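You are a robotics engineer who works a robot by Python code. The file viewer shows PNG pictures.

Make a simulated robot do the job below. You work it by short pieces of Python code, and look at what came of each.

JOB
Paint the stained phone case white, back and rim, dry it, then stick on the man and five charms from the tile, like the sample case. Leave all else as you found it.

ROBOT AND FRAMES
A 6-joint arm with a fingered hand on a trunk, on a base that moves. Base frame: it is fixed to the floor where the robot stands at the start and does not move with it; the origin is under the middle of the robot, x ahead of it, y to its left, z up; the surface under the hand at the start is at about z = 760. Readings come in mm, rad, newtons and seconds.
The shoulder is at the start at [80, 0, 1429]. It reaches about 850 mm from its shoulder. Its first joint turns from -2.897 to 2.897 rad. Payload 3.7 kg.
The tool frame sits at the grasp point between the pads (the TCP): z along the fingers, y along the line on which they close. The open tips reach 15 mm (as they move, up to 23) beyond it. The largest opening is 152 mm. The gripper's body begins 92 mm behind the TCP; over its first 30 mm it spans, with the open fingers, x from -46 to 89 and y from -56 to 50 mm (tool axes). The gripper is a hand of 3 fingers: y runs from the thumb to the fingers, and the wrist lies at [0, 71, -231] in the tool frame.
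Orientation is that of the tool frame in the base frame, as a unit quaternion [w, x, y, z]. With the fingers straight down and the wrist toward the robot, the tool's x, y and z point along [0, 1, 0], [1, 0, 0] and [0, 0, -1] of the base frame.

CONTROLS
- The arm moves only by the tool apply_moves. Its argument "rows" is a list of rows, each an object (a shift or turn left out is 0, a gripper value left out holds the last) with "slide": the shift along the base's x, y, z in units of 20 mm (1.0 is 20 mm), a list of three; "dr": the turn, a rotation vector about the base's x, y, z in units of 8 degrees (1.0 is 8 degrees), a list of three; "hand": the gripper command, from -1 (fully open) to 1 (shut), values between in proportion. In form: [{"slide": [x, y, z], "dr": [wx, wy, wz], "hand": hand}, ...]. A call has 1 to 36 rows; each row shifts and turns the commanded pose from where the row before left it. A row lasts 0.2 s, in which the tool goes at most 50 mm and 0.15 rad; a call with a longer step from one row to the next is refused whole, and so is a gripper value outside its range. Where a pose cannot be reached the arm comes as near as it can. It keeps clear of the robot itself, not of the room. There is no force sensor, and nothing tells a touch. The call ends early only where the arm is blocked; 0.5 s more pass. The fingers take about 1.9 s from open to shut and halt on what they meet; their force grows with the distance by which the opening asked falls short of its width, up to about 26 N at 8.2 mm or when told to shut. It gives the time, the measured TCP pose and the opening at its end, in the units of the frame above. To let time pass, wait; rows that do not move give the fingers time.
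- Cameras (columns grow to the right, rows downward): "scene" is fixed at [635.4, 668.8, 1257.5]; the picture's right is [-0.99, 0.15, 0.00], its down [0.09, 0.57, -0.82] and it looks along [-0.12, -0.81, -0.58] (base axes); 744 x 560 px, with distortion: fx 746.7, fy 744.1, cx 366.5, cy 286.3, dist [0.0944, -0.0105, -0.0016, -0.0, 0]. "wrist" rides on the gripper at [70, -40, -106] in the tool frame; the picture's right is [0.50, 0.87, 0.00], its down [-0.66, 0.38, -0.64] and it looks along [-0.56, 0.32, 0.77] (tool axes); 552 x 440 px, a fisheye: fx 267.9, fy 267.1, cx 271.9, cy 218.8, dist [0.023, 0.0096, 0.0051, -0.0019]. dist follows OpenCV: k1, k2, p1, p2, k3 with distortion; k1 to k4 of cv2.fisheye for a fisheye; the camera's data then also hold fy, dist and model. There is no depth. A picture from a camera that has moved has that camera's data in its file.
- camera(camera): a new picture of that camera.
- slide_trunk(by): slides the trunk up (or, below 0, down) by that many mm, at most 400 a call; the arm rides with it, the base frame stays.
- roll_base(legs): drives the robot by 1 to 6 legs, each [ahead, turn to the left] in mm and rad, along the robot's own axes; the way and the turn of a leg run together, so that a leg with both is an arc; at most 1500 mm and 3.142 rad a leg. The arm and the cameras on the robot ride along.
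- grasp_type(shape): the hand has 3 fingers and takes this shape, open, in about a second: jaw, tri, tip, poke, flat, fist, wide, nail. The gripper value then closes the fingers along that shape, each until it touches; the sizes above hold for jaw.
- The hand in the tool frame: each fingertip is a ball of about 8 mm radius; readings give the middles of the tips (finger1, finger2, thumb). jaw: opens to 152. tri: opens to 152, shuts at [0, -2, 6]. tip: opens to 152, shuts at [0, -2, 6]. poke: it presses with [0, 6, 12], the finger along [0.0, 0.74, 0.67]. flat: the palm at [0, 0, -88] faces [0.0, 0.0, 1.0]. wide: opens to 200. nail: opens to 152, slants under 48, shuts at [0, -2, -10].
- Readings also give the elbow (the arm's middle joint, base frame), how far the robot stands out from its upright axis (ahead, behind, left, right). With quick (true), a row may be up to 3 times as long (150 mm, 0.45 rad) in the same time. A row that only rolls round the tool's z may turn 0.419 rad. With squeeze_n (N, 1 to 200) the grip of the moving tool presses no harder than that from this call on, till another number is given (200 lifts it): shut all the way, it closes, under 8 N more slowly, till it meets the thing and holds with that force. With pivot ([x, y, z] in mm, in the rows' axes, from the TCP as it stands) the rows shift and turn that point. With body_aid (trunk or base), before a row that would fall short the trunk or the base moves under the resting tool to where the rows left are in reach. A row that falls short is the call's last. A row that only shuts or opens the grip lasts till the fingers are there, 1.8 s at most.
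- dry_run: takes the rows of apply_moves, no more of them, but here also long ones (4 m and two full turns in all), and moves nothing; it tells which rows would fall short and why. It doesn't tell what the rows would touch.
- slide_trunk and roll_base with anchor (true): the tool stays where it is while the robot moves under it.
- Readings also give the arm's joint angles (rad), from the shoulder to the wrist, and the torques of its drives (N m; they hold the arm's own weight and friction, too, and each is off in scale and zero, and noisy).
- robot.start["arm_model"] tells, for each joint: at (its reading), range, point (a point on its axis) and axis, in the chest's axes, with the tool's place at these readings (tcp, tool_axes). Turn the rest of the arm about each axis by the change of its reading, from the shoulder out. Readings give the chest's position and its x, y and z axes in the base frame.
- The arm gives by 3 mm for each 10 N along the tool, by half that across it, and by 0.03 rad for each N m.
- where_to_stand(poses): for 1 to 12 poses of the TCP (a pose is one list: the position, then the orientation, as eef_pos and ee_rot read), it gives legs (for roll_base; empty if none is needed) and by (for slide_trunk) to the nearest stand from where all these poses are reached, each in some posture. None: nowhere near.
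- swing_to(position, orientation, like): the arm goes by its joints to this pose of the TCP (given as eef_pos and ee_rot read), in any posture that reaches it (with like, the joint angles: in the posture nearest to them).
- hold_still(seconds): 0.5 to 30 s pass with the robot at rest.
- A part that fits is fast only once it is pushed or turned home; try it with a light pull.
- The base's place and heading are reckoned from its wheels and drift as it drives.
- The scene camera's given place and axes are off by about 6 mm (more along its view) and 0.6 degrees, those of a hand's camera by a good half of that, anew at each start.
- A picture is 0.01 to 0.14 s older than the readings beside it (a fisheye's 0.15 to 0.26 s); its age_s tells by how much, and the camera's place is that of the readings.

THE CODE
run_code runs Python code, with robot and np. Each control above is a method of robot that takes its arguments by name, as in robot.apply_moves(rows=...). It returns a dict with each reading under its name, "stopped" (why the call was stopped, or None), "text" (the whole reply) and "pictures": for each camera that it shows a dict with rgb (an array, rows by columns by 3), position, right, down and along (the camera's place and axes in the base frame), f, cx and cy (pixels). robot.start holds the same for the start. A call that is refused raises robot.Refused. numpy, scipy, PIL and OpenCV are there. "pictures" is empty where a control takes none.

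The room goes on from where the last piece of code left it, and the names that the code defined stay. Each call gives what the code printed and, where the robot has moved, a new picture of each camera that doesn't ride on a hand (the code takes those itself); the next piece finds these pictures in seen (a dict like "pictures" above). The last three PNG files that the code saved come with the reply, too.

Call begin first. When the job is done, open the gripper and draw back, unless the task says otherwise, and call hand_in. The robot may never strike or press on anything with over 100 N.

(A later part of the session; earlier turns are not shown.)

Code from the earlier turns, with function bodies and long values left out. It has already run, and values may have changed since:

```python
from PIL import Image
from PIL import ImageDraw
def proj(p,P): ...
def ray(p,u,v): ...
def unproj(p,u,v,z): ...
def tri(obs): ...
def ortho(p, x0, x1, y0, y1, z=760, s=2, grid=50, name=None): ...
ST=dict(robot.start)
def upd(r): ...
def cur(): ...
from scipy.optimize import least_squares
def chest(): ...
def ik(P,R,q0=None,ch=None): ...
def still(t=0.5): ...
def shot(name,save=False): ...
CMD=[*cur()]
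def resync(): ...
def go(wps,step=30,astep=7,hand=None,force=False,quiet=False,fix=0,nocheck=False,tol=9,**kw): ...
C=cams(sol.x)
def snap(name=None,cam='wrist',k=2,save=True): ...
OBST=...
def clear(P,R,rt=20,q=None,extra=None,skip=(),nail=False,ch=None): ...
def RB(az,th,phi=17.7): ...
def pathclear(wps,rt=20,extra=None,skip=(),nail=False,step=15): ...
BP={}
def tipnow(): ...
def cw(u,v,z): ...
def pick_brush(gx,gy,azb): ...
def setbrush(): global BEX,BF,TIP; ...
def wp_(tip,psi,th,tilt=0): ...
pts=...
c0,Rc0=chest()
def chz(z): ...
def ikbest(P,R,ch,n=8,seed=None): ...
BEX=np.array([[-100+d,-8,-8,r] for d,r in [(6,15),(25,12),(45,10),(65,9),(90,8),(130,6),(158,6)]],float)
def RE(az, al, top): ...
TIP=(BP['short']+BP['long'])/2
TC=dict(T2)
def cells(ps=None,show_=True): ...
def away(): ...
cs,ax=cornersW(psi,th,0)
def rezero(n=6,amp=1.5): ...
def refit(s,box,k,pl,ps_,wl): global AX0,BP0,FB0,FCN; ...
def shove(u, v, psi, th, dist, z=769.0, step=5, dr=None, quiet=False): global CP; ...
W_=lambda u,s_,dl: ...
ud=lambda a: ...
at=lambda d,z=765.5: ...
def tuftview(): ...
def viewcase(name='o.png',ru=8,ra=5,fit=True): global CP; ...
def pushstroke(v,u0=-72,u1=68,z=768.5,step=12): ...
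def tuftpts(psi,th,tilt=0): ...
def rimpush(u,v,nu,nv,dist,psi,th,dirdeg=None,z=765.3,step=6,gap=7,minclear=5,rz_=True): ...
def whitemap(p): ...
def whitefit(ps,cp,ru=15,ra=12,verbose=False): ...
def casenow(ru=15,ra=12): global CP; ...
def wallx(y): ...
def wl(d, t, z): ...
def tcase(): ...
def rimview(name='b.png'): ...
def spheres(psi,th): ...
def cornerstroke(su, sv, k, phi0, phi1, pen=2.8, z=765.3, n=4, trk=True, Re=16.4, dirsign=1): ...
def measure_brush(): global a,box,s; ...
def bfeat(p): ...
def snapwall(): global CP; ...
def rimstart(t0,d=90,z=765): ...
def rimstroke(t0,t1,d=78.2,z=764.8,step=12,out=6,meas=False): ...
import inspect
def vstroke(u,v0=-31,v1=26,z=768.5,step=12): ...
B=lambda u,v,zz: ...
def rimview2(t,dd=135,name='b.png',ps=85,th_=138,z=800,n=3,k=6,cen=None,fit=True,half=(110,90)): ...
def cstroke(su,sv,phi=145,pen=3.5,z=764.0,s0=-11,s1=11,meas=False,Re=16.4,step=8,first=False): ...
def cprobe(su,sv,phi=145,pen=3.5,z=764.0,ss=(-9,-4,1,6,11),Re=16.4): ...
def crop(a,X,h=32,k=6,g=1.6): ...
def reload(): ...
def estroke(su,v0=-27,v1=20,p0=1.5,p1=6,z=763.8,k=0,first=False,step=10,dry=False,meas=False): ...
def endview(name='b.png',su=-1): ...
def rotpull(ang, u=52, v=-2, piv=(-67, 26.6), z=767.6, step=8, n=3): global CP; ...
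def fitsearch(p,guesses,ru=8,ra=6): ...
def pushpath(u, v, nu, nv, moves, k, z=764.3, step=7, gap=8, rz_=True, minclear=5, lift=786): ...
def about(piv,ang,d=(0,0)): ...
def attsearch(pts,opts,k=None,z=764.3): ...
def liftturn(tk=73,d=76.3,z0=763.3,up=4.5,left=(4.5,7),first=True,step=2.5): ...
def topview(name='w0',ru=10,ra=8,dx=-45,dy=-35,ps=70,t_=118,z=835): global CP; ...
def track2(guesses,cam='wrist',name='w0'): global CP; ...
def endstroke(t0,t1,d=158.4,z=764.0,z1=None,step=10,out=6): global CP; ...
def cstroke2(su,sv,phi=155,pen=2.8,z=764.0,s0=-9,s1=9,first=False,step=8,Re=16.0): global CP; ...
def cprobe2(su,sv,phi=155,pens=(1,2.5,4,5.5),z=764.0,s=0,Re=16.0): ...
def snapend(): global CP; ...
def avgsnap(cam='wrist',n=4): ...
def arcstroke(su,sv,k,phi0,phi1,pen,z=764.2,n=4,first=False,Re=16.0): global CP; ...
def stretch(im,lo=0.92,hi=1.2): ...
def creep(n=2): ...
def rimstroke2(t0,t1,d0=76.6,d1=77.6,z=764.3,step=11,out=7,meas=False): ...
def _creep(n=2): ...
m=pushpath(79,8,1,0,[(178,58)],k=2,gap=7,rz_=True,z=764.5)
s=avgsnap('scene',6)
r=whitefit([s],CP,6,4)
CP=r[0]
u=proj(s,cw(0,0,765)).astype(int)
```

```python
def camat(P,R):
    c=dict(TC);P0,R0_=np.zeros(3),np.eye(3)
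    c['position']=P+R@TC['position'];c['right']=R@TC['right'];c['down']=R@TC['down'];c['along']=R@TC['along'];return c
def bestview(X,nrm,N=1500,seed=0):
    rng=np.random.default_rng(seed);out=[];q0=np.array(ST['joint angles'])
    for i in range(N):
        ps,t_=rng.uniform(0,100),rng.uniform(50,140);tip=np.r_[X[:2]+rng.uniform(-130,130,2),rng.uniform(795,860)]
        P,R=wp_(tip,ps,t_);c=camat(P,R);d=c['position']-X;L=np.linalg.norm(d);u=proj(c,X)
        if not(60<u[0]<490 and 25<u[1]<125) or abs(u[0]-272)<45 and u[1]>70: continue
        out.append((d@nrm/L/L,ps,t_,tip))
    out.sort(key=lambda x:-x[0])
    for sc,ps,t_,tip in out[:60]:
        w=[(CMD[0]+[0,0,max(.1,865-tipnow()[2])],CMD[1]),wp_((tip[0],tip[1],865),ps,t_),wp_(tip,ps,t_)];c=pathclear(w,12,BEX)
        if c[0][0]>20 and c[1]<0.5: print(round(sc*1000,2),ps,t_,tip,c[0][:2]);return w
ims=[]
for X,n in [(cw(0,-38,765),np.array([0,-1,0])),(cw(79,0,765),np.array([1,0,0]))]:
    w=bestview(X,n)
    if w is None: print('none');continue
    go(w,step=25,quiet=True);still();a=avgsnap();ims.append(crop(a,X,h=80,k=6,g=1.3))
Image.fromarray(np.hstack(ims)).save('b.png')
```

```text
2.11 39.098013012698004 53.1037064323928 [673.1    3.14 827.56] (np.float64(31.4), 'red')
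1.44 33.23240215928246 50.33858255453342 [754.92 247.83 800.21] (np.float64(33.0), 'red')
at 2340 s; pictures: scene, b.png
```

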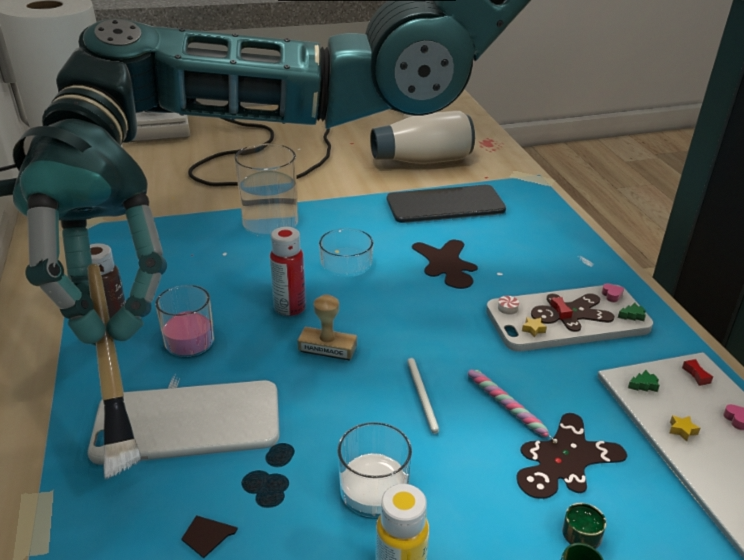

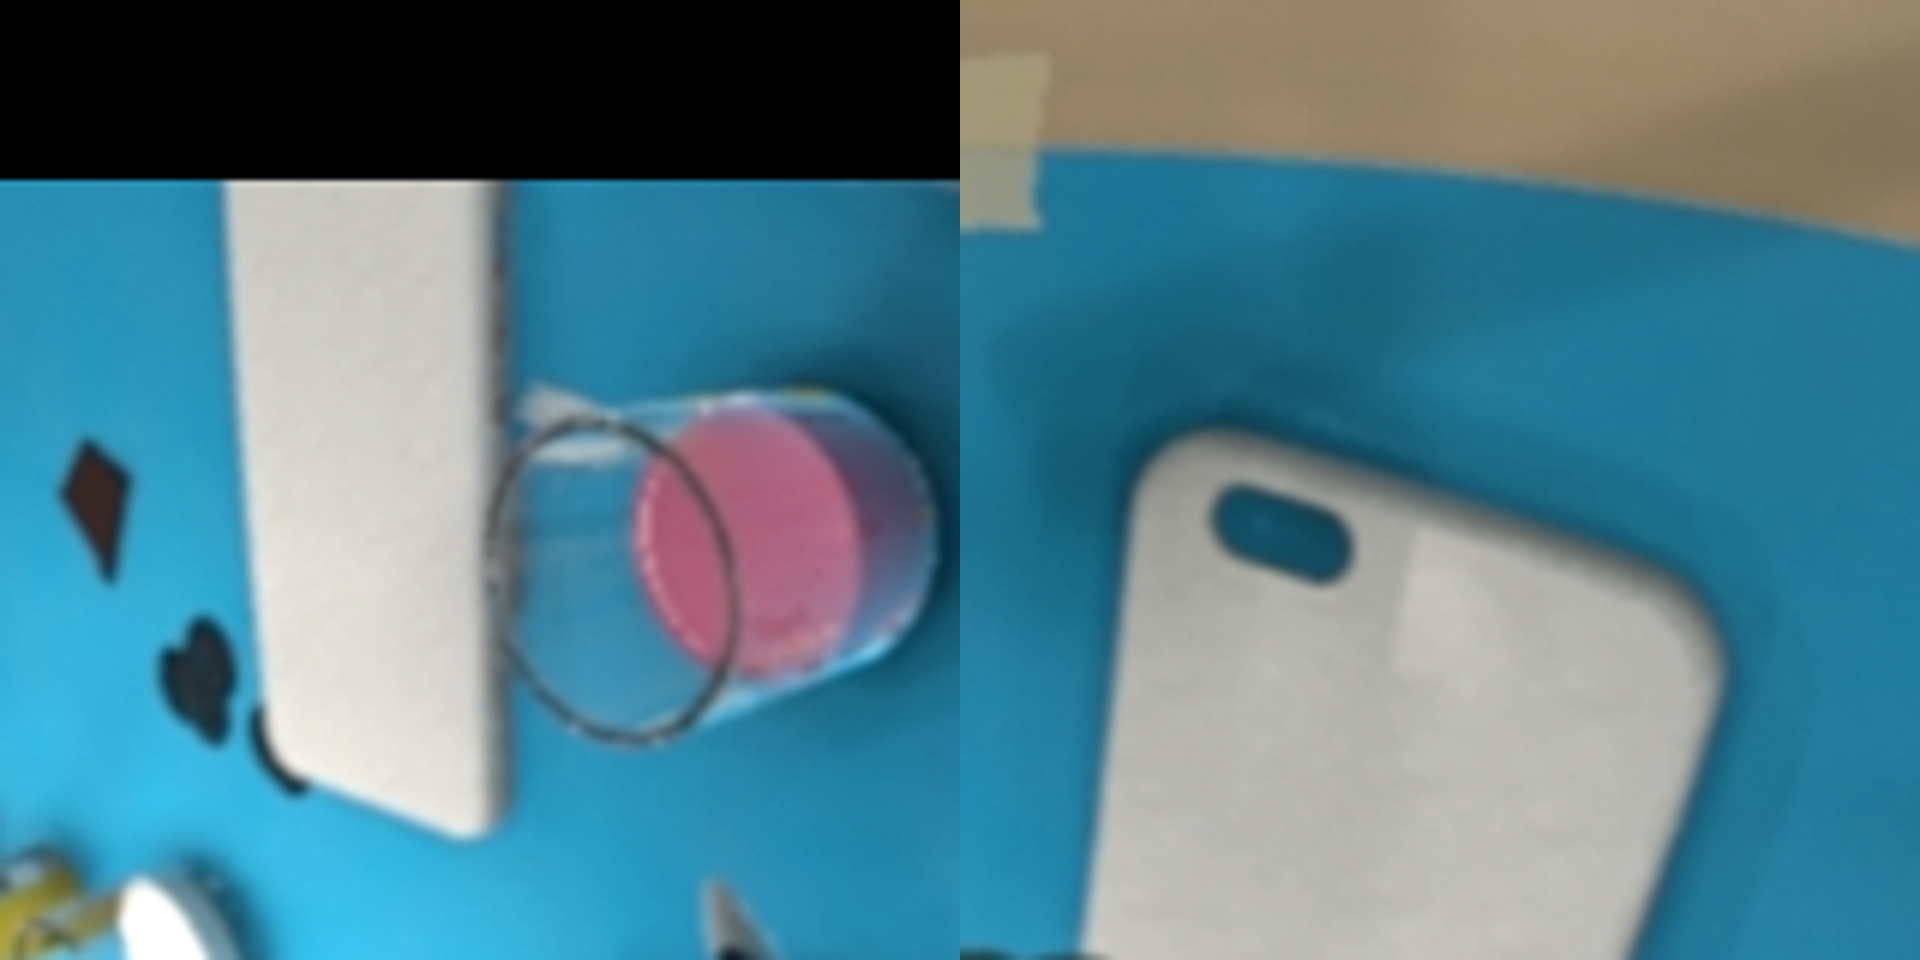

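```python
print(list(C.keys()))
s0=robot.start['pictures']['scene'];Image.fromarray(s0['rgb']).resize((1488,1120),Image.LANCZOS).save('o.png')
X=np.array([711,-80,765.]);best=[]
for k,p in C.items():
    if p.get('model')=='fisheye':
        u=proj(p,X);d=np.linalg.norm(p['position']-X)
        if 30<u[0]<520 and 30<u[1]<410: best.append((round(d),k))
print(sorted(best)[:12])
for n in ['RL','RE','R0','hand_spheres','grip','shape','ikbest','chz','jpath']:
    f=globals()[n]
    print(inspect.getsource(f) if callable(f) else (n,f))
```

```text
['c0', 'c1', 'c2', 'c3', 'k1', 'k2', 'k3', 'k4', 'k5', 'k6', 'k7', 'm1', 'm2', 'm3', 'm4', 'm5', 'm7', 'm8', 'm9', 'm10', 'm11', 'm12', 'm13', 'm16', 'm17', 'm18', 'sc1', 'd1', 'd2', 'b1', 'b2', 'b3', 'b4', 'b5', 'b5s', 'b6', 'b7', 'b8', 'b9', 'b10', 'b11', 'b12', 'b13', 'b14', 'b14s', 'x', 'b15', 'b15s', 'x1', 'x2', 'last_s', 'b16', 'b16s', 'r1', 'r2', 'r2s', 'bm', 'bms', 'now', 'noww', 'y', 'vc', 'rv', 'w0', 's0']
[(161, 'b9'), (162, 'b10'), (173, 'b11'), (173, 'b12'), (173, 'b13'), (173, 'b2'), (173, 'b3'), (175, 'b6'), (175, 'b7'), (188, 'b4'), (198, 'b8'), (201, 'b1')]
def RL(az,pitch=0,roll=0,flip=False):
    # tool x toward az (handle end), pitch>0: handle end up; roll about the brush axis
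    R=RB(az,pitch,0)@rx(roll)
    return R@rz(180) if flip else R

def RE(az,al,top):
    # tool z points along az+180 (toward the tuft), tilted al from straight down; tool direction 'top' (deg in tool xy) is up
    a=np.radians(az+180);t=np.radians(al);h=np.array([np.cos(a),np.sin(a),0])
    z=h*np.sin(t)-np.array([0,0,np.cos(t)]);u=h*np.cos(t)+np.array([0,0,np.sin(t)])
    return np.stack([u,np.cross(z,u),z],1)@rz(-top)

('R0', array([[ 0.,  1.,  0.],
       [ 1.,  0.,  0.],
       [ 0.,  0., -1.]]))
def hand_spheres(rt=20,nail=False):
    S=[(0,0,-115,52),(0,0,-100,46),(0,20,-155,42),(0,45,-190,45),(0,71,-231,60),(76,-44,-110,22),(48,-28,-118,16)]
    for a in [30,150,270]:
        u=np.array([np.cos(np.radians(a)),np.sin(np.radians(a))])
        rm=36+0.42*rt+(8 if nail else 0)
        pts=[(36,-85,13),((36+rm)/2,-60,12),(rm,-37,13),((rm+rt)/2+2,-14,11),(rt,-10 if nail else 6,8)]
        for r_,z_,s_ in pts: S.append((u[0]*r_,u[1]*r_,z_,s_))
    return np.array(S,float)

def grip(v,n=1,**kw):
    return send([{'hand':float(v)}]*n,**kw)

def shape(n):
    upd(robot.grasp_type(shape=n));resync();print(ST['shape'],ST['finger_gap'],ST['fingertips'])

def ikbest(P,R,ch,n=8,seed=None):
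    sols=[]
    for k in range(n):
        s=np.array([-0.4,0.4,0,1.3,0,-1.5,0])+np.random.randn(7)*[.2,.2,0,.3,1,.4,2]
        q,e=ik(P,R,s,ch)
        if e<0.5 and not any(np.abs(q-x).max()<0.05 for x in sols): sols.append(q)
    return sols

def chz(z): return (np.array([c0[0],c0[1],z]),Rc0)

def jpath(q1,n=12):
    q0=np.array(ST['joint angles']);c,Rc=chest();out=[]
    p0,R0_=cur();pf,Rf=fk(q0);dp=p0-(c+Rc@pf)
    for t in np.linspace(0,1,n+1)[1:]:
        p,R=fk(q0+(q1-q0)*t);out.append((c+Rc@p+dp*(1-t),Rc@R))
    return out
at 2340 s; pictures: o.png
```

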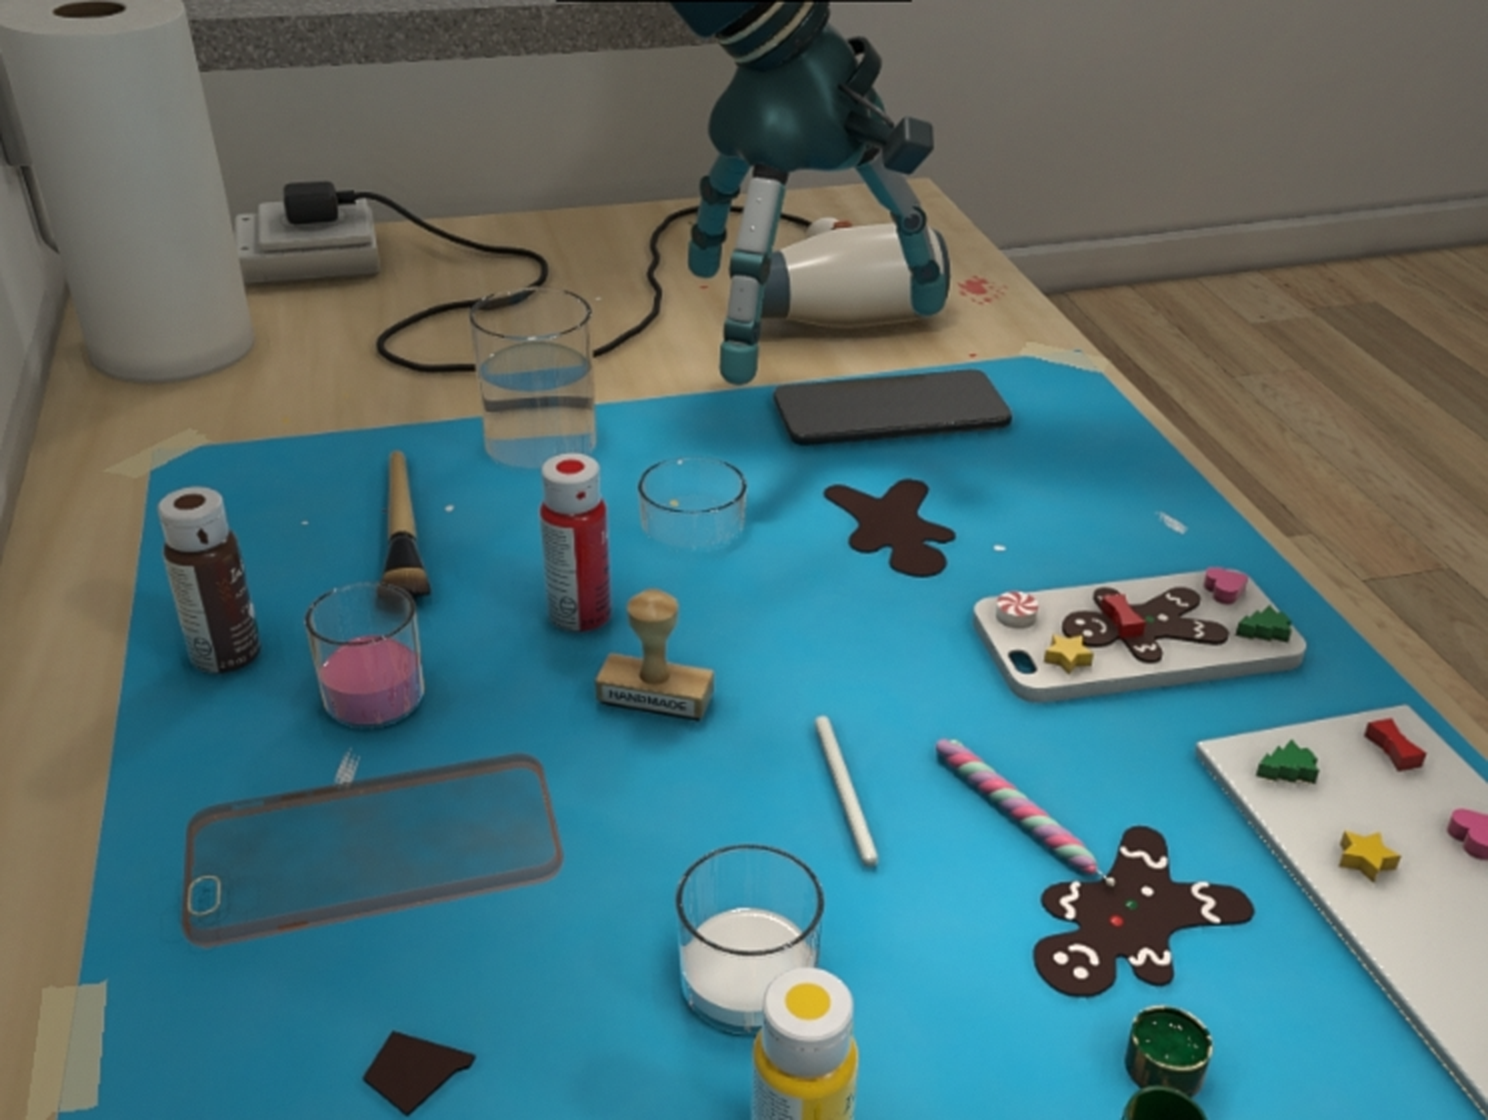

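```python
ims=[ortho(C[k],660,770,-200,10,z=765,s=4) for k in ['b1','b2']]
Image.fromarray(np.clip(np.vstack(ims)*1.4,0,255).astype(np.uint8)).save('b.png')
s=snap(cam='scene')
def circ(p,c,r,z,D,k,col):
    X=np.array([[c[0]+r*np.cos(t),c[1]+r*np.sin(t),z] for t in np.linspace(0,6.29,50)]);u=(proj(p,X)+.5)*k;D.line([tuple(x) for x in u],fill=col)
I=Image.fromarray(s['rgb']).resize((744*6,560*6),Image.BICUBIC);D=ImageDraw.Draw(I)
circ(s,(626,-183),36,857,D,6,'red');circ(s,(626,-183),34,818,D,6,'yellow');circ(s,(626,-183),34,760,D,6,'lime')
I.crop((200*6,120*6,340*6,250*6)).save('o.png');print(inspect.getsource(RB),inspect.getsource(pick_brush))
```

```text
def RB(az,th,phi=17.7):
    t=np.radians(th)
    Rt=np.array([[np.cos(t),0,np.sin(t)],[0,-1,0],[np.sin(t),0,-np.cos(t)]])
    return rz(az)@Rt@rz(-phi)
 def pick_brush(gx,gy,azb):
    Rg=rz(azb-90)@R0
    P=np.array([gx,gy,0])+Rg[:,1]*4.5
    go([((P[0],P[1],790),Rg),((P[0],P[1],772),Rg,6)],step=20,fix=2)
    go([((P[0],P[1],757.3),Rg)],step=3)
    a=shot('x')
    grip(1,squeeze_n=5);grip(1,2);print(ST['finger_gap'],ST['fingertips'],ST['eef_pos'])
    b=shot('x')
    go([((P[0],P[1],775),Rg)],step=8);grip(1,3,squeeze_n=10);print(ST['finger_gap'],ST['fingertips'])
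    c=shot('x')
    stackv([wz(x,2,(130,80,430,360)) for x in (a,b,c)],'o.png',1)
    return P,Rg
at 2340 s; pictures: b.png, o.png
```

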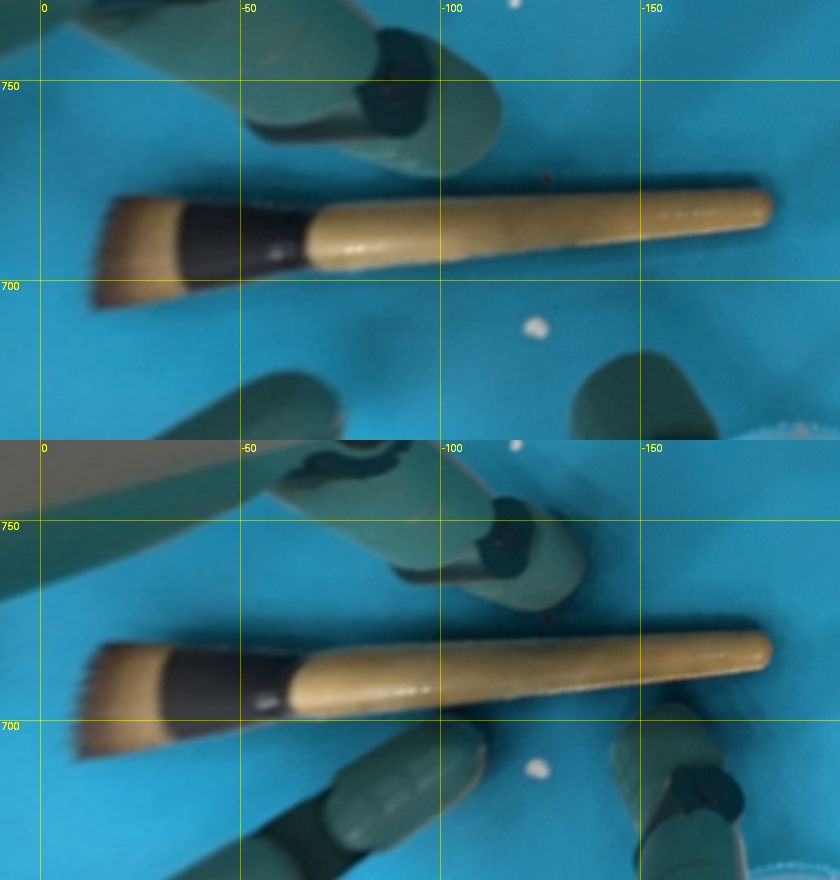

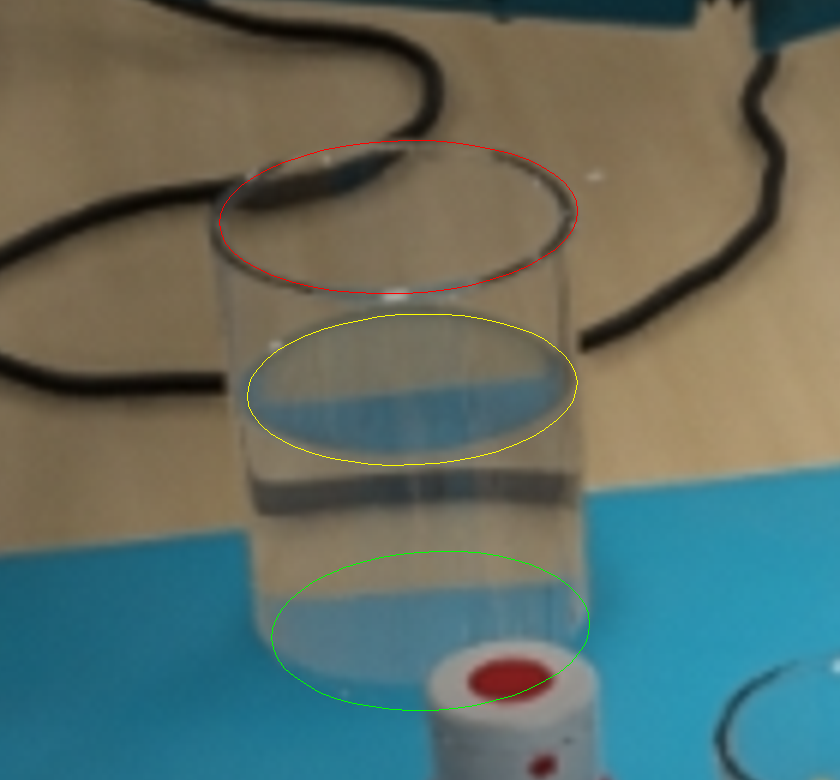

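```python
print(robot.start['arm_model'] if False else '')
print(np.array(ST['joint angles']),chest()[0],c0)
for zc in [1230,1298,1380,1450]:
    for az in [-87,-105]:
        for al in [35,55]:
            R=RE(az,al,30);P=np.array([725,-25,765])-R@TIP
            sols=ikbest(P,R,(np.array([chest()[0][0],chest()[0][1],zc]),chest()[1]),n=14)
            print(zc,az,al,[np.round(s,2).tolist() for s in sols])
```

```text
[ 0.05  0.57  0.    1.11  1.29 -1.36  2.18] [ 189.8   -0.7 1297.6] [ 190.8   -1.2 1289.7]
1230 -87 35 []
1230 -87 55 []
1230 -105 35 []
1230 -105 55 []
1298 -87 35 []
1298 -87 55 []
1298 -105 35 []
1298 -105 55 []
1380 -87 35 []
1380 -87 55 []
1380 -105 35 [[0.4, 0.79, 0.0, 0.54, 0.1, -1.95, -0.84]]
1380 -105 55 []
1450 -87 35 []
1450 -87 55 []
1450 -105 35 []
1450 -105 55 []
at 2340 s; pictures: none, as the robot has not moved
```

```python
cc=chest()
def lay_poses(tipxy,az,al,top=30,z0=764):
    R=RE(az,al,top);P0=np.r_[tipxy,z0]-R@TIP;L=np.linalg.norm(TIP)
    P1=np.r_[np.asarray(tipxy)+ud(az)*(L-3),774];return (P0,R),(P1,R)
for zc in [1300,1350,1400,1430]:
    ch=(np.array([cc[0][0],cc[0][1],zc]),cc[1])
    for az in [-95,-105,-115,-125]:
        for al in [35,45]:
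            cen=np.array([738,-95]);tip=cen-ud(az)*82;out=[]
            for P,R in lay_poses(tip,az,al):
                q,e=ik(P,R,[0.3,0.7,0,0.7,0.3,-1.9,-0.8],ch);out.append((round(e,1),np.round(q[[3,5]],2).tolist(),clear(P,R,14,q,ch=ch)[:2]))
            if max(o[0] for o in out)<15: print(zc,az,al,out)
```

```text
1300 -115 45 [(np.float64(8.8), [0.46, -2.01], (np.float64(28.2), 'water')), (np.float64(12.9), [0.24, -1.73], (np.float64(-22.4), 'water'))]
1350 -125 35 [(np.float64(5.7), [0.7, -2.01], (np.float64(58.7), 'water')), (np.float64(10.0), [0.24, -1.61], (np.float64(-28.6), 'water'))]
at 2340 s; pictures: none, as the robot has not moved
```

```python
res=[]
for az in [180,190,200,210,220]:
    for al in [35,42,50]:
        for tip in [(845,-85),(845,-65),(835,-50),(850,-105),(830,-70)]:
            out=[];q=np.array([0,0.6,0,1.1,0.8,-1.7,1.0])
            for P,R in lay_poses(tip,az,al):
                q,e=ik(P,R,q);out.append((round(e,1),np.round(q[[3,4,5,6]],2).tolist(),clear(P,R,20,q)[:2]))
            if max(o[0] for o in out)<0.5: res.append((min(o[2][0] for o in out),az,al,tip,out))
res.sort(key=lambda x:-x[0])
for r in res[:14]: print(r)
```

```text
(np.float64(19.8), 190, 35, (835, -50), [(np.float64(0.0), [1.5, 0.68, -1.98, 0.63], (np.float64(37.7), 'brown')), (np.float64(0.0), [1.43, 0.63, -1.83, 0.43], (np.float64(19.8), 'water'))])
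(np.float64(18.4), 180, 35, (845, -85), [(np.float64(0.0), [1.5, 0.66, -1.89, 0.75], (np.float64(46.6), 'brown')), (np.float64(0.0), [1.45, 0.63, -1.74, 0.58], (np.float64(18.4), 'water'))])
(np.float64(15.5), 180, 35, (845, -65), [(np.float64(0.0), [1.54, 0.66, -1.88, 0.79], (np.float64(30.3), 'brown')), (np.float64(0.0), [1.48, 0.63, -1.72, 0.63], (np.float64(15.5), 'red'))])
(np.float64(14.4), 190, 42, (835, -50), [(np.float64(0.0), [1.59, 0.71, -1.9, 0.53], (np.float64(44.5), 'brown')), (np.float64(0.0), [1.47, 0.67, -1.75, 0.34], (np.float64(14.4), 'water'))])
(np.float64(14.0), 180, 42, (845, -85), [(np.float64(0.0), [1.6, 0.69, -1.8, 0.66], (np.float64(52.8), 'brown')), (np.float64(0.0), [1.5, 0.67, -1.64, 0.48], (np.float64(14.0), 'water'))])
(np.float64(11.2), 180, 35, (830, -70), [(np.float64(0.0), [1.6, 0.67, -1.91, 0.79], (np.float64(44.3), 'brown')), (np.float64(0.0), [1.53, 0.63, -1.75, 0.61], (np.float64(11.2), 'red'))])
(np.float64(10.0), 190, 35, (845, -65), [(np.float64(0.0), [1.43, 0.67, -1.97, 0.59], (np.float64(44.7), 'brown')), (np.float64(0.0), [1.36, 0.62, -1.83, 0.4], (np.float64(10.0), 'water'))])
(np.float64(8.2), 180, 42, (845, -65), [(np.float64(0.0), [1.63, 0.68, -1.78, 0.7], (np.float64(38.0), 'brown')), (np.float64(0.0), [1.53, 0.67, -1.62, 0.53], (np.float64(8.2), 'red'))])
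(np.float64(6.7), 180, 50, (845, -85), [(np.float64(0.0), [1.66, 0.73, -1.66, 0.52], (np.float64(36.0), 'water')), (np.float64(0.0), [1.52, 0.73, -1.52, 0.35], (np.float64(6.7), 'water'))])
(np.float64(5.6), 180, 42, (830, -70), [(np.float64(0.0), [1.69, 0.69, -1.81, 0.69], (np.float64(51.4), 'brown')), (np.float64(0.0), [1.58, 0.67, -1.64, 0.51], (np.float64(5.6), 'red'))])
(np.float64(3.9), 190, 50, (835, -50), [(np.float64(0.0), [1.63, 0.76, -1.78, 0.38], (np.float64(37.4), 'water')), (np.float64(0.0), [1.48, 0.74, -1.64, 0.2], (np.float64(3.9), 'water'))])
(np.float64(3.2), 190, 42, (845, -65), [(np.float64(0.0), [1.52, 0.71, -1.89, 0.49], (np.float64(52.2), 'brown')), (np.float64(0.0), [1.4, 0.67, -1.75, 0.3], (np.float64(3.2), 'water'))])
(np.float64(3.0), 180, 35, (850, -105), [(np.float64(0.0), [1.44, 0.66, -1.9, 0.71], (np.float64(62.3), 'brown')), (np.float64(0.0), [1.39, 0.63, -1.75, 0.54], (np.float64(3.0), 'water'))])
(np.float64(2.6), 180, 50, (845, -65), [(np.float64(0.0), [1.69, 0.72, -1.64, 0.56], (np.float64(35.6), 'red')), (np.float64(0.0), [1.55, 0.72, -1.49, 0.4], (np.float64(2.6), 'red'))])
at 2340 s; pictures: none, as the robot has not moved
```

```python
wp=[(CMD[0]+[0,0,70],CMD[1]),wp_((720,100,900),45,85),wp_((690,-150,890),45,92)]
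c=pathclear(wp,12,BEX);print(c[:2])
assert c[0][0]>10 and c[1]<1
go(wp,step=25,quiet=True);a=shot('w0',True);print(creep())
ax=cur()[1]@BF[:,0];print('axis',ax,tipnow())
I=Image.fromarray(np.clip(a['rgb']*1.4,0,255).astype(np.uint8)).resize((552*3,440*3),Image.BICUBIC);D=ImageDraw.Draw(I)
circ(a,(626,-183),36,857,D,3,'red');circ(a,(626,-183),32,760,D,3,'lime');I.save('w0.png')
```

```text
((np.float64(44.6), 'wall', 5, array([766., 172., 898.])), np.float64(46.8))
Traceback (most recent call last):
  File "code256", line 3, in <module>
    assert c[0][0]>10 and c[1]<1
           ^^^^^^^^^^^^^^^^^^^^^
AssertionError
at 2340 s; pictures: none, as the robot has not moved
```

```python
def reach(P,R,q0=None):
    q,e=ik(P,R,q0);return round(e,1),np.round(q[[3,4,5,6]],2).tolist()
for ps in [20,45,70,90]:
    for t_ in [90,100,110]:
        ax=wp_((0,0,0),ps,t_)[1]@BF[:,0]
        print(ps,t_,np.round(ax,2),[reach(*wp_((630,-183,z),ps,t_),[-0.3,0.4,0,1.5,0.5,-1.8,1.5]) for z in [875,795]])
```

```text
20 90 [-0.27 -0.1   0.96] [(np.float64(18.1), [2.13, 1.2, -2.01, 2.16]), (np.float64(0.0), [1.97, 1.08, -1.97, 1.9])]
20 100 [-0.33  0.06  0.94] [(np.float64(14.0), [2.32, 1.06, -2.01, 2.07]), (np.float64(0.0), [2.16, 0.96, -1.91, 1.81])]
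20 110 [-0.38  0.21  0.9 ] [(np.float64(4.2), [2.47, 0.9, -2.01, 1.97]), (np.float64(0.0), [2.3, 0.81, -1.8, 1.7])]
45 90 [-0.2  -0.2   0.96] [(np.float64(72.8), [1.95, 1.32, -2.01, 1.88]), (np.float64(52.6), [1.78, 1.12, -2.01, 1.6])]
45 100 [-0.32 -0.09  0.94] [(np.float64(65.0), [2.15, 1.25, -2.01, 1.75]), (np.float64(41.4), [1.99, 1.07, -2.01, 1.48])]
45 110 [-0.44  0.03  0.9 ] [(np.float64(52.1), [2.32, 1.14, -2.01, 1.57]), (np.float64(25.2), [2.14, 1.01, -2.01, 1.32])]
70 90 [-0.1  -0.27  0.96] [(np.float64(134.0), [1.81, 1.33, -2.01, 1.62]), (np.float64(112.2), [1.6, 1.03, -2.01, 1.27])]
70 100 [-0.25 -0.21  0.94] [(np.float64(124.7), [2.02, 1.26, -2.01, 1.43]), (np.float64(101.1), [1.85, 1.0, -2.01, 1.11])]
70 110 [-0.41 -0.16  0.9 ] [(np.float64(111.0), [2.17, 1.17, -2.01, 1.2]), (np.float64(85.6), [1.99, 0.96, -2.01, 0.92])]
90 90 [ 0.   -0.29  0.96] [(np.float64(183.4), [1.73, 1.23, -2.01, 1.34]), (np.float64(67.6), [0.03, 0.44, -2.01, 0.36])]
90 100 [-0.17 -0.29  0.94] [(np.float64(172.3), [1.94, 1.14, -2.01, 1.09]), (np.float64(143.7), [1.72, 0.83, -2.01, 0.72])]
90 110 [-0.33 -0.29  0.9 ] [(np.float64(157.4), [2.06, 1.06, -2.01, 0.83]), (np.float64(128.7), [1.85, 0.82, -2.01, 0.53])]
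at 2340 s; pictures: none, as the robot has not moved
```

```python
wp=[(CMD[0]+[0,0,50],CMD[1]),wp_((720,200,860),25,95)];c=pathclear(wp,12,BEX);print(c[:2]);assert c[0][0]>10 and c[1]<1
go(wp,step=25,quiet=True);upd(robot.slide_trunk(by=90));resync();print(chest()[0],tipnow())
for ps in [10,25,40]:
    for t_ in [90,100]: print(ps,t_,[reach(*wp_((630,-183,z),ps,t_),[-0.3,0.4,0,1.5,0.5,-1.8,1.5]) for z in [885,795]])
print([reach(P,R,[0,0.6,0,1.1,0.8,-1.7,1.0]) for P,R in lay_poses((842,-66),185,36)])
```

```text
((np.float64(44.6), 'wall', 5, array([766., 172., 896.])), np.float64(0.0))
[ 190.9    0.3 1387.6] [720.42 200.01 949.6 ]
10 90 [(np.float64(0.0), [2.08, 1.0, -1.86, 2.01]), (np.float64(0.0), [1.84, 0.94, -1.67, 1.73])]
10 100 [(np.float64(0.0), [2.24, 0.84, -1.79, 1.94]), (np.float64(0.0), [1.99, 0.81, -1.54, 1.68])]
25 90 [(np.float64(4.9), [1.93, 1.11, -2.01, 1.84]), (np.float64(0.0), [1.69, 1.0, -1.87, 1.54])]
25 100 [(np.float64(0.0), [2.12, 1.01, -1.98, 1.75]), (np.float64(0.0), [1.88, 0.92, -1.78, 1.46])]
40 90 [(np.float64(41.0), [1.82, 1.13, -2.01, 1.66]), (np.float64(8.1), [1.52, 0.99, -2.01, 1.35])]
40 100 [(np.float64(29.8), [2.02, 1.06, -2.01, 1.54]), (np.float64(0.0), [1.74, 0.96, -1.99, 1.26])]
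[(np.float64(0.0), [1.21, 0.63, -1.66, 0.47]), (np.float64(0.0), [1.02, 0.63, -1.47, 0.27])]
at 2344 s; pictures: scene
```

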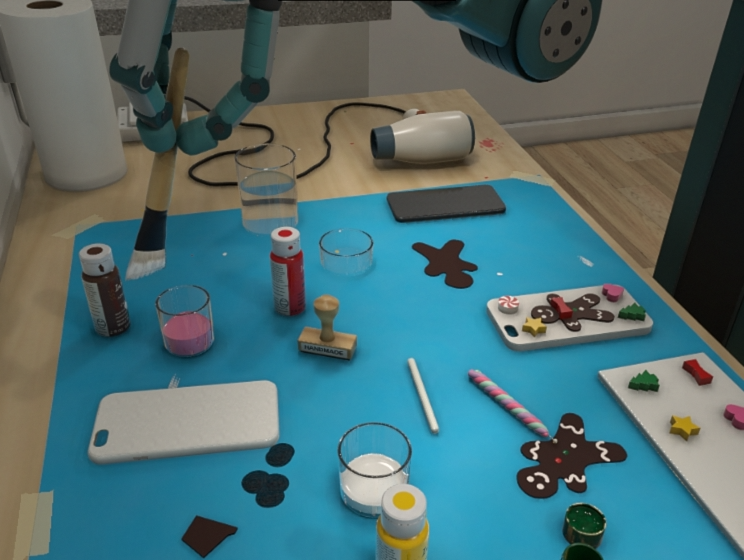

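```python
wp=[wp_((700,50,905),12,92),wp_((680,-190,890),10,90)]
c=pathclear(wp,12,BEX);print(c[:2]);assert c[0][0]>10 and c[1]<1
go(wp,step=25,quiet=True);a=shot('w0',True);print(creep())
ax=cur()[1]@BF[:,0];print('axis',ax,tipnow())
I=Image.fromarray(np.clip(a['rgb']*1.4,0,255).astype(np.uint8)).resize((552*3,440*3),Image.BICUBIC);D=ImageDraw.Draw(I)
circ(a,(626,-183),36,857,D,3,'red');circ(a,(626,-183),32,760,D,3,'lime');I.save('w0.png')
```

```text
((np.float64(43.0), 'water', 22, array([ 648., -196.,  999.])), np.float64(0.0))
TIP [ -2.1  -1.1 114. ] res 0.7
axis [-0.28 -0.05  0.96] [ 678.17 -189.62  889.95]
at 2348 s; pictures: scene, w0.png
```

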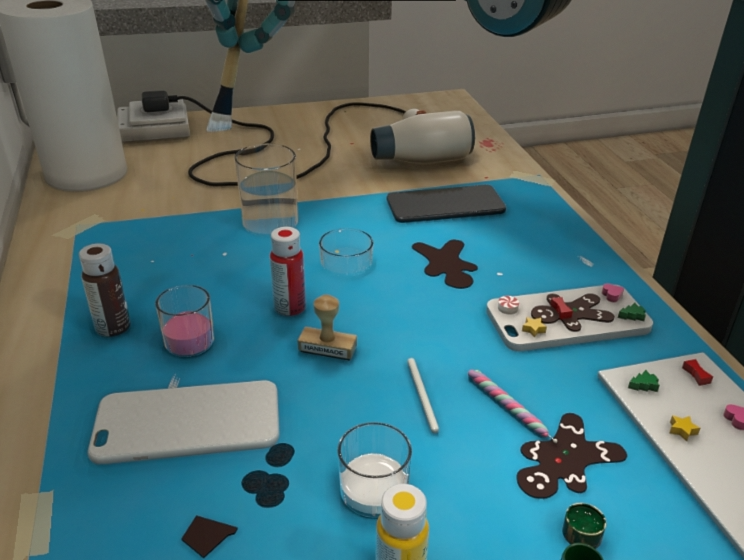

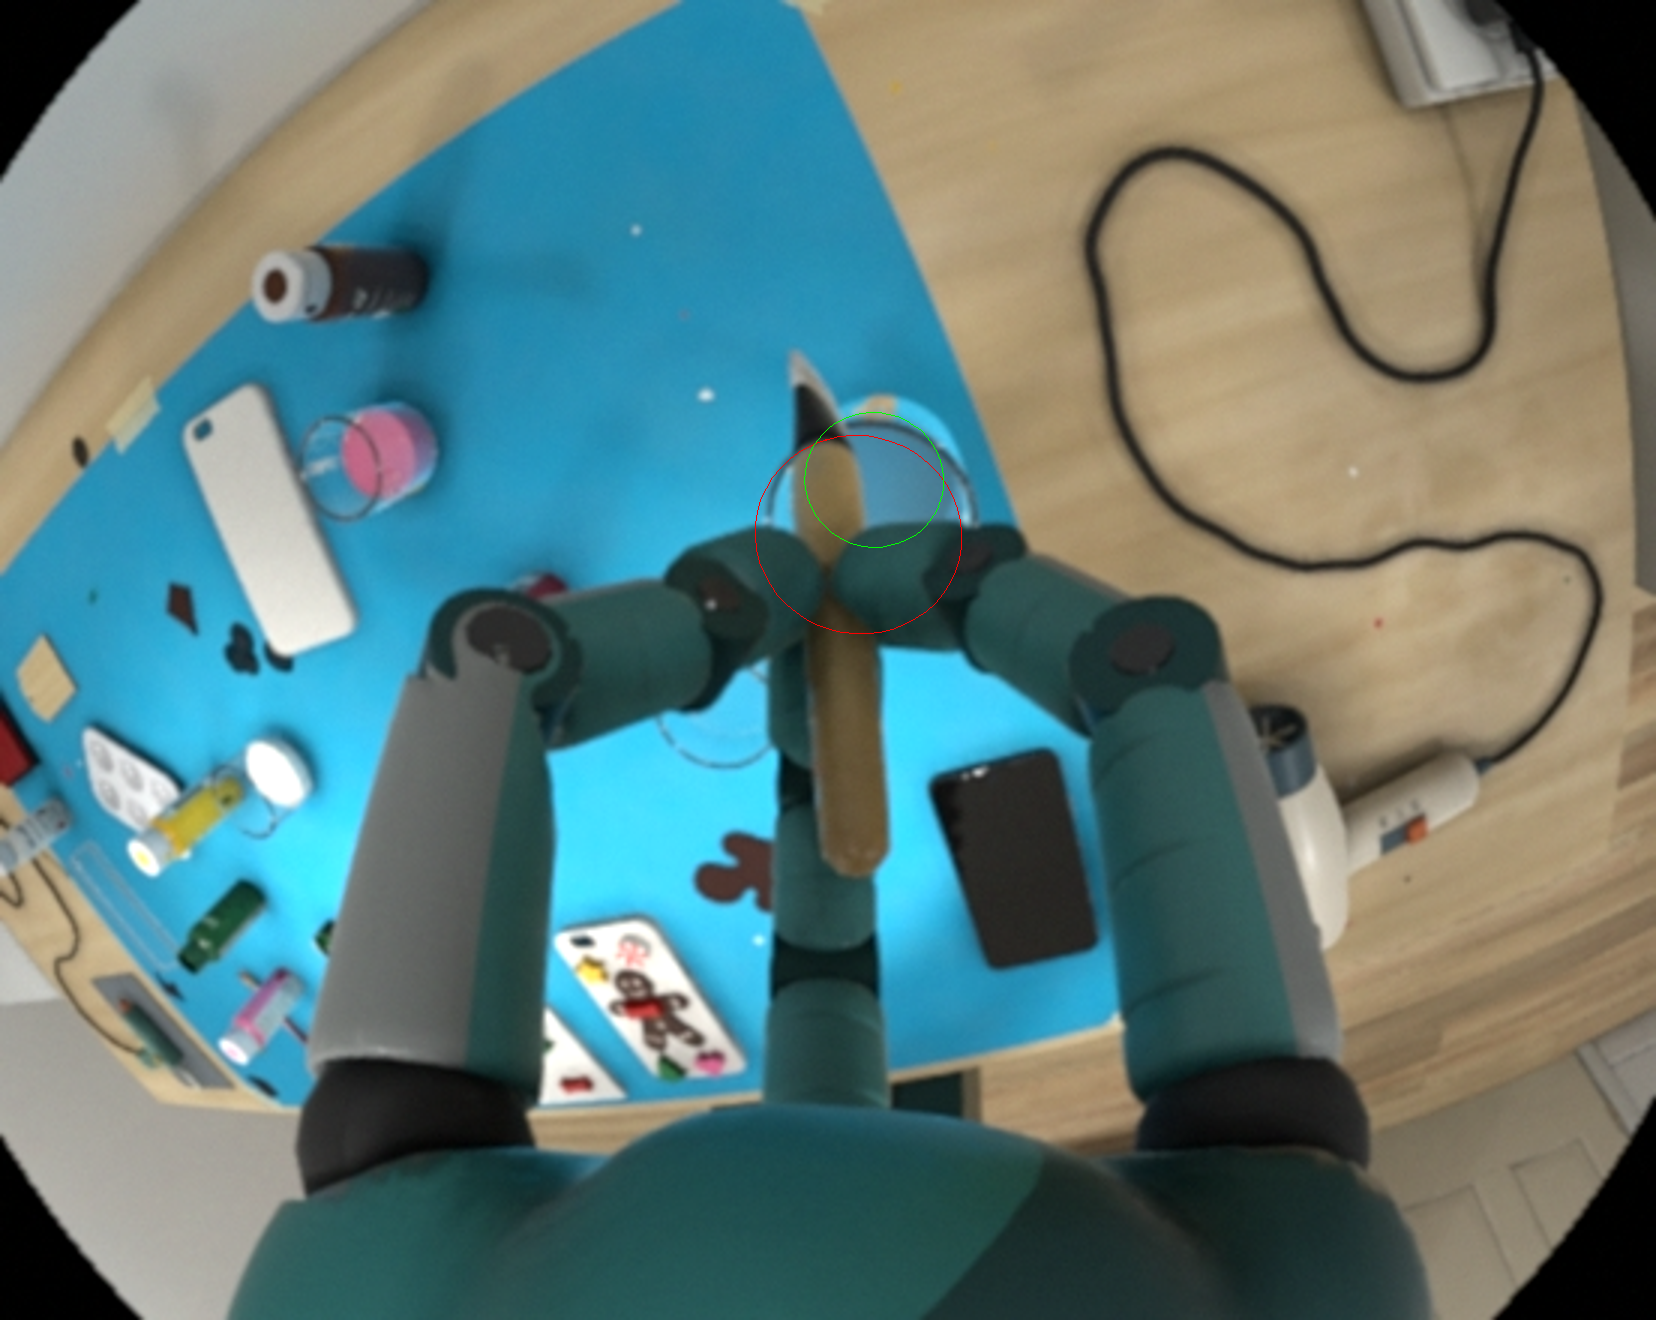

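```python
X=unproj(a,(130/3,1030/3),765);print(X)
pts=[(771,510),(790,455),(860,421),(930,440),(968,490),(975,520)]
for z in [845,850,857]:
    Q=np.array([unproj(a,(x/3-.33,y/3-.33),z) for x,y in pts]);r=least_squares(lambda c:np.hypot(Q[:,0]-c[0],Q[:,1]-c[1])-c[2],[626,-183,36]).x;print(z,r)
best=[]
for k,p in C.items():
    if p.get('model')=='fisheye':
        u=proj(p,X);d=np.linalg.norm(p['position']-X)
        if 10<u[0]<540 and 10<u[1]<430: best.append((round(d),k,u.round()))
best.sort(key=lambda x:x[0]);print(best[:8])
Image.fromarray(np.hstack([crop(C[k],X,h=75,k=4,g=1.4) for _,k,u in best[:3]])).save('b.png')
```

```text
Traceback (most recent call last):
  File "code260", line 1, in <module>
    X=unproj(a,(130/3,1030/3),765);print(X)
TypeError: unproj() missing 1 required positional argument: 'z'
at 2348 s; pictures: none, as the robot has not moved
```

```python
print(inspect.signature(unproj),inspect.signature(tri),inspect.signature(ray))
X=unproj(a,130/3,1030/3,765);print(X)
pts=[(771,510),(790,455),(860,421),(930,440),(968,490),(975,520)]
for z in [845,850,857]:
    Q=np.array([unproj(a,x/3-.33,y/3-.33,z) for x,y in pts]);r=least_squares(lambda c:np.hypot(Q[:,0]-c[0],Q[:,1]-c[1])-c[2],[626,-183,36]).x;print(z,r)
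best=[]
for k,p in C.items():
    if p.get('model')=='fisheye':
        u=proj(p,X);d=np.linalg.norm(p['position']-X)
        if 10<u[0]<540 and 10<u[1]<430: best.append((round(d),k,u.round()))
best.sort(key=lambda x:x[0]);print(best[:8])
Image.fromarray(np.hstack([crop(C[k],X,h=75,k=4,g=1.4) for _,k,u in best[:3]])).save('b.png')
```

```text
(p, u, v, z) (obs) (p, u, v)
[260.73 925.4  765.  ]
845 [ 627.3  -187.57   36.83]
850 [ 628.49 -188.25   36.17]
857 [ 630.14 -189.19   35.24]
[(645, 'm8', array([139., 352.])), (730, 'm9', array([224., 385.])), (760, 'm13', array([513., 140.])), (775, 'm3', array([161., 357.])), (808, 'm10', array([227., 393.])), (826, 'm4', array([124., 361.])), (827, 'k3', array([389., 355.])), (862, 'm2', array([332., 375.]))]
at 2348 s; pictures: b.png
```

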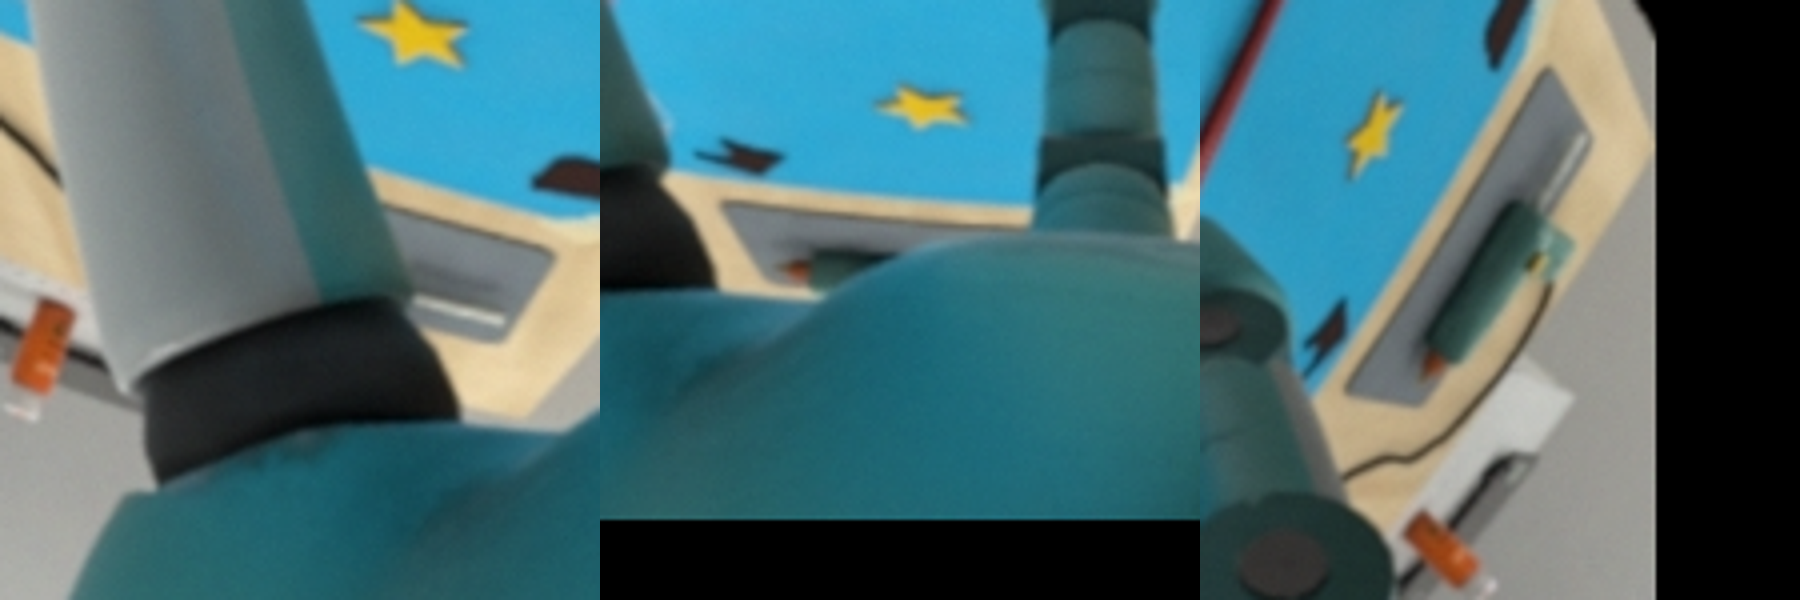

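```python
OBST['water']=(628,-188,37,855)
B=lambda x,y,z:wp_((x,y,z),10,90)
go([B(628,-187,880)],step=20,quiet=True,fix=1)
go([B(629,-187,850),B(635,-187,797)],step=10,quiet=True)
wp=[]
for i in range(5): wp+=[B(635,-197,797),B(635,-177,797)]
go(wp+[B(635,-187,797)],step=12,quiet=True);still()
s=snap(cam='scene');Image.fromarray(s['rgb']).crop((200,90,340,250)).resize((840,960),Image.BICUBIC).save('o.png')
go([B(631,-187,835)],step=8,quiet=True);still(2)
s=snap(cam='scene');Image.fromarray(s['rgb']).crop((200,90,340,250)).resize((840,960),Image.BICUBIC).save('b.png')
```

```text
at 2361 s; pictures: scene, o.png, b.png
```

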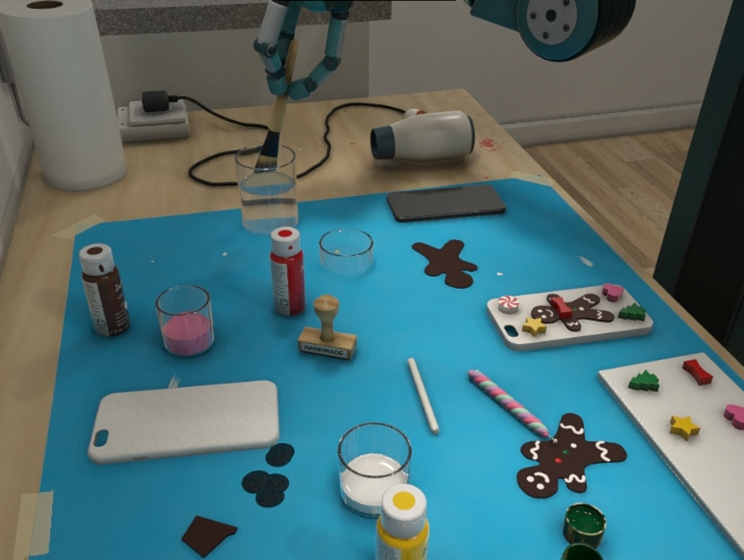

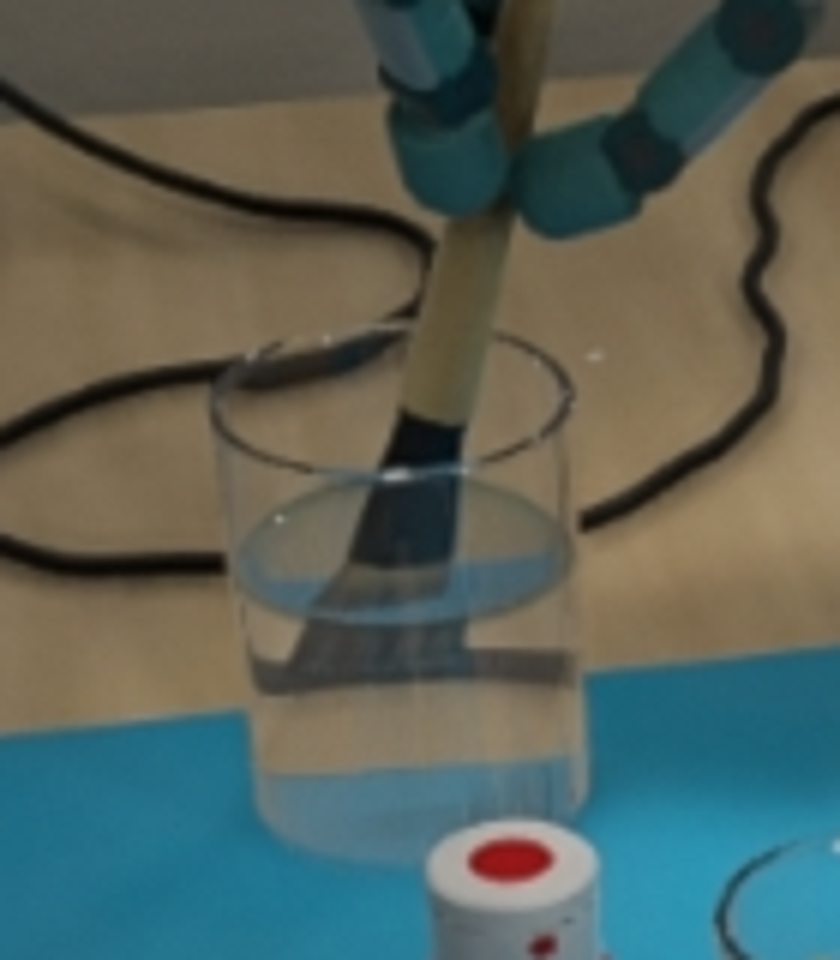

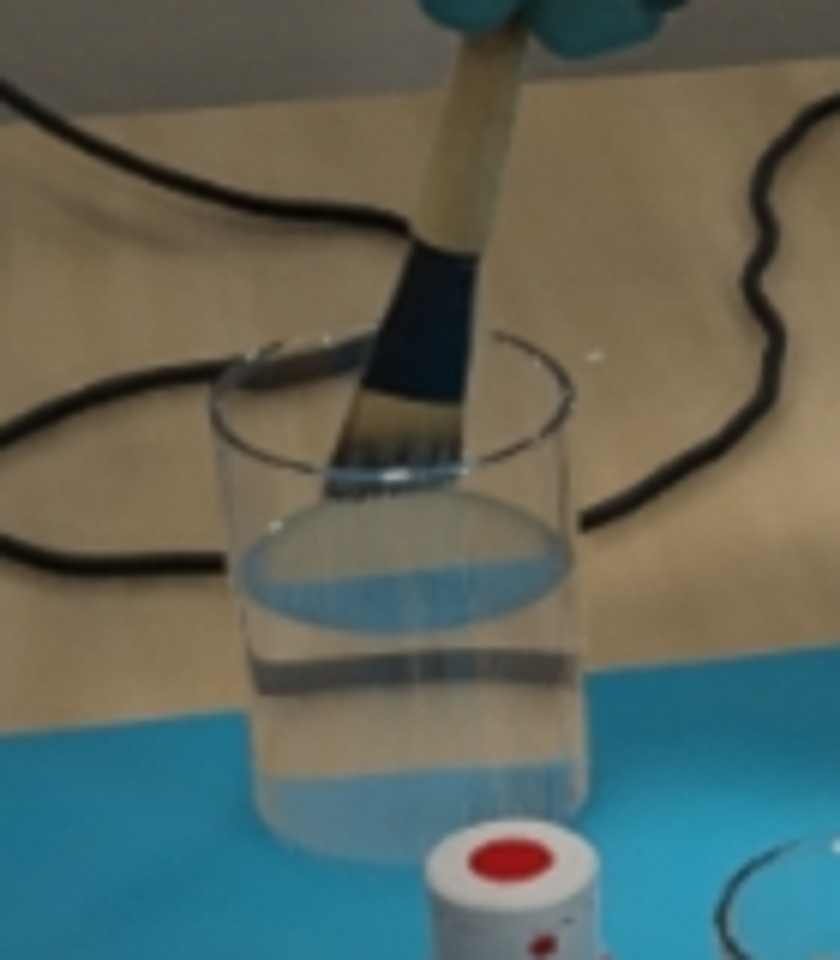

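```python
go([B(629,-172,833),(*B(629,-161,833),3),(*B(627,-160,856),4),B(627,-165,880)],step=8,quiet=True);still(2)
(P0,Rl),(P1,_)=lay_poses((842,-66),185,36,z0=766)
wp=[B(690,-150,890),(P0+[-20,0,110],Rl),(P0+[0,0,25],Rl)];c=pathclear(wp+[(P0,Rl),(P1+[0,0,40],Rl),(P1,Rl)],14,None);print(c[:2],pathclear(wp,12,BEX)[:2]);assert c[0][0]>8 and c[1]<1
go(wp,step=20,quiet=True);rezero(4);a=shot('w0',True);print(creep(),tipnow(),[cur()[0]+cur()[1]@BP[k] for k in ['short','long','end']],ST['fingertips'])
```

```text
((np.float64(24.3), 'water', 0, array([731., -76., 774.])), np.float64(2.6)) ((np.float64(38.9), 'water', 22, array([ 607., -168.,  991.])), np.float64(2.6))
Traceback (most recent call last):
  File "code263", line 3, in <module>
    wp=[B(690,-150,890),(P0+[-20,0,110],Rl),(P0+[0,0,25],Rl)];c=pathclear(wp+[(P0,Rl),(P1+[0,0,40],Rl),(P1,Rl)],14,None);print(c[:2],pathclear(wp,12,BEX)[:2]);assert c[0][0]>8 and c[1]<1
                                                                                                                                                                      ^^^^^^^^^^^^^^^^^^^^
AssertionError
at 2367 s; pictures: scene
```

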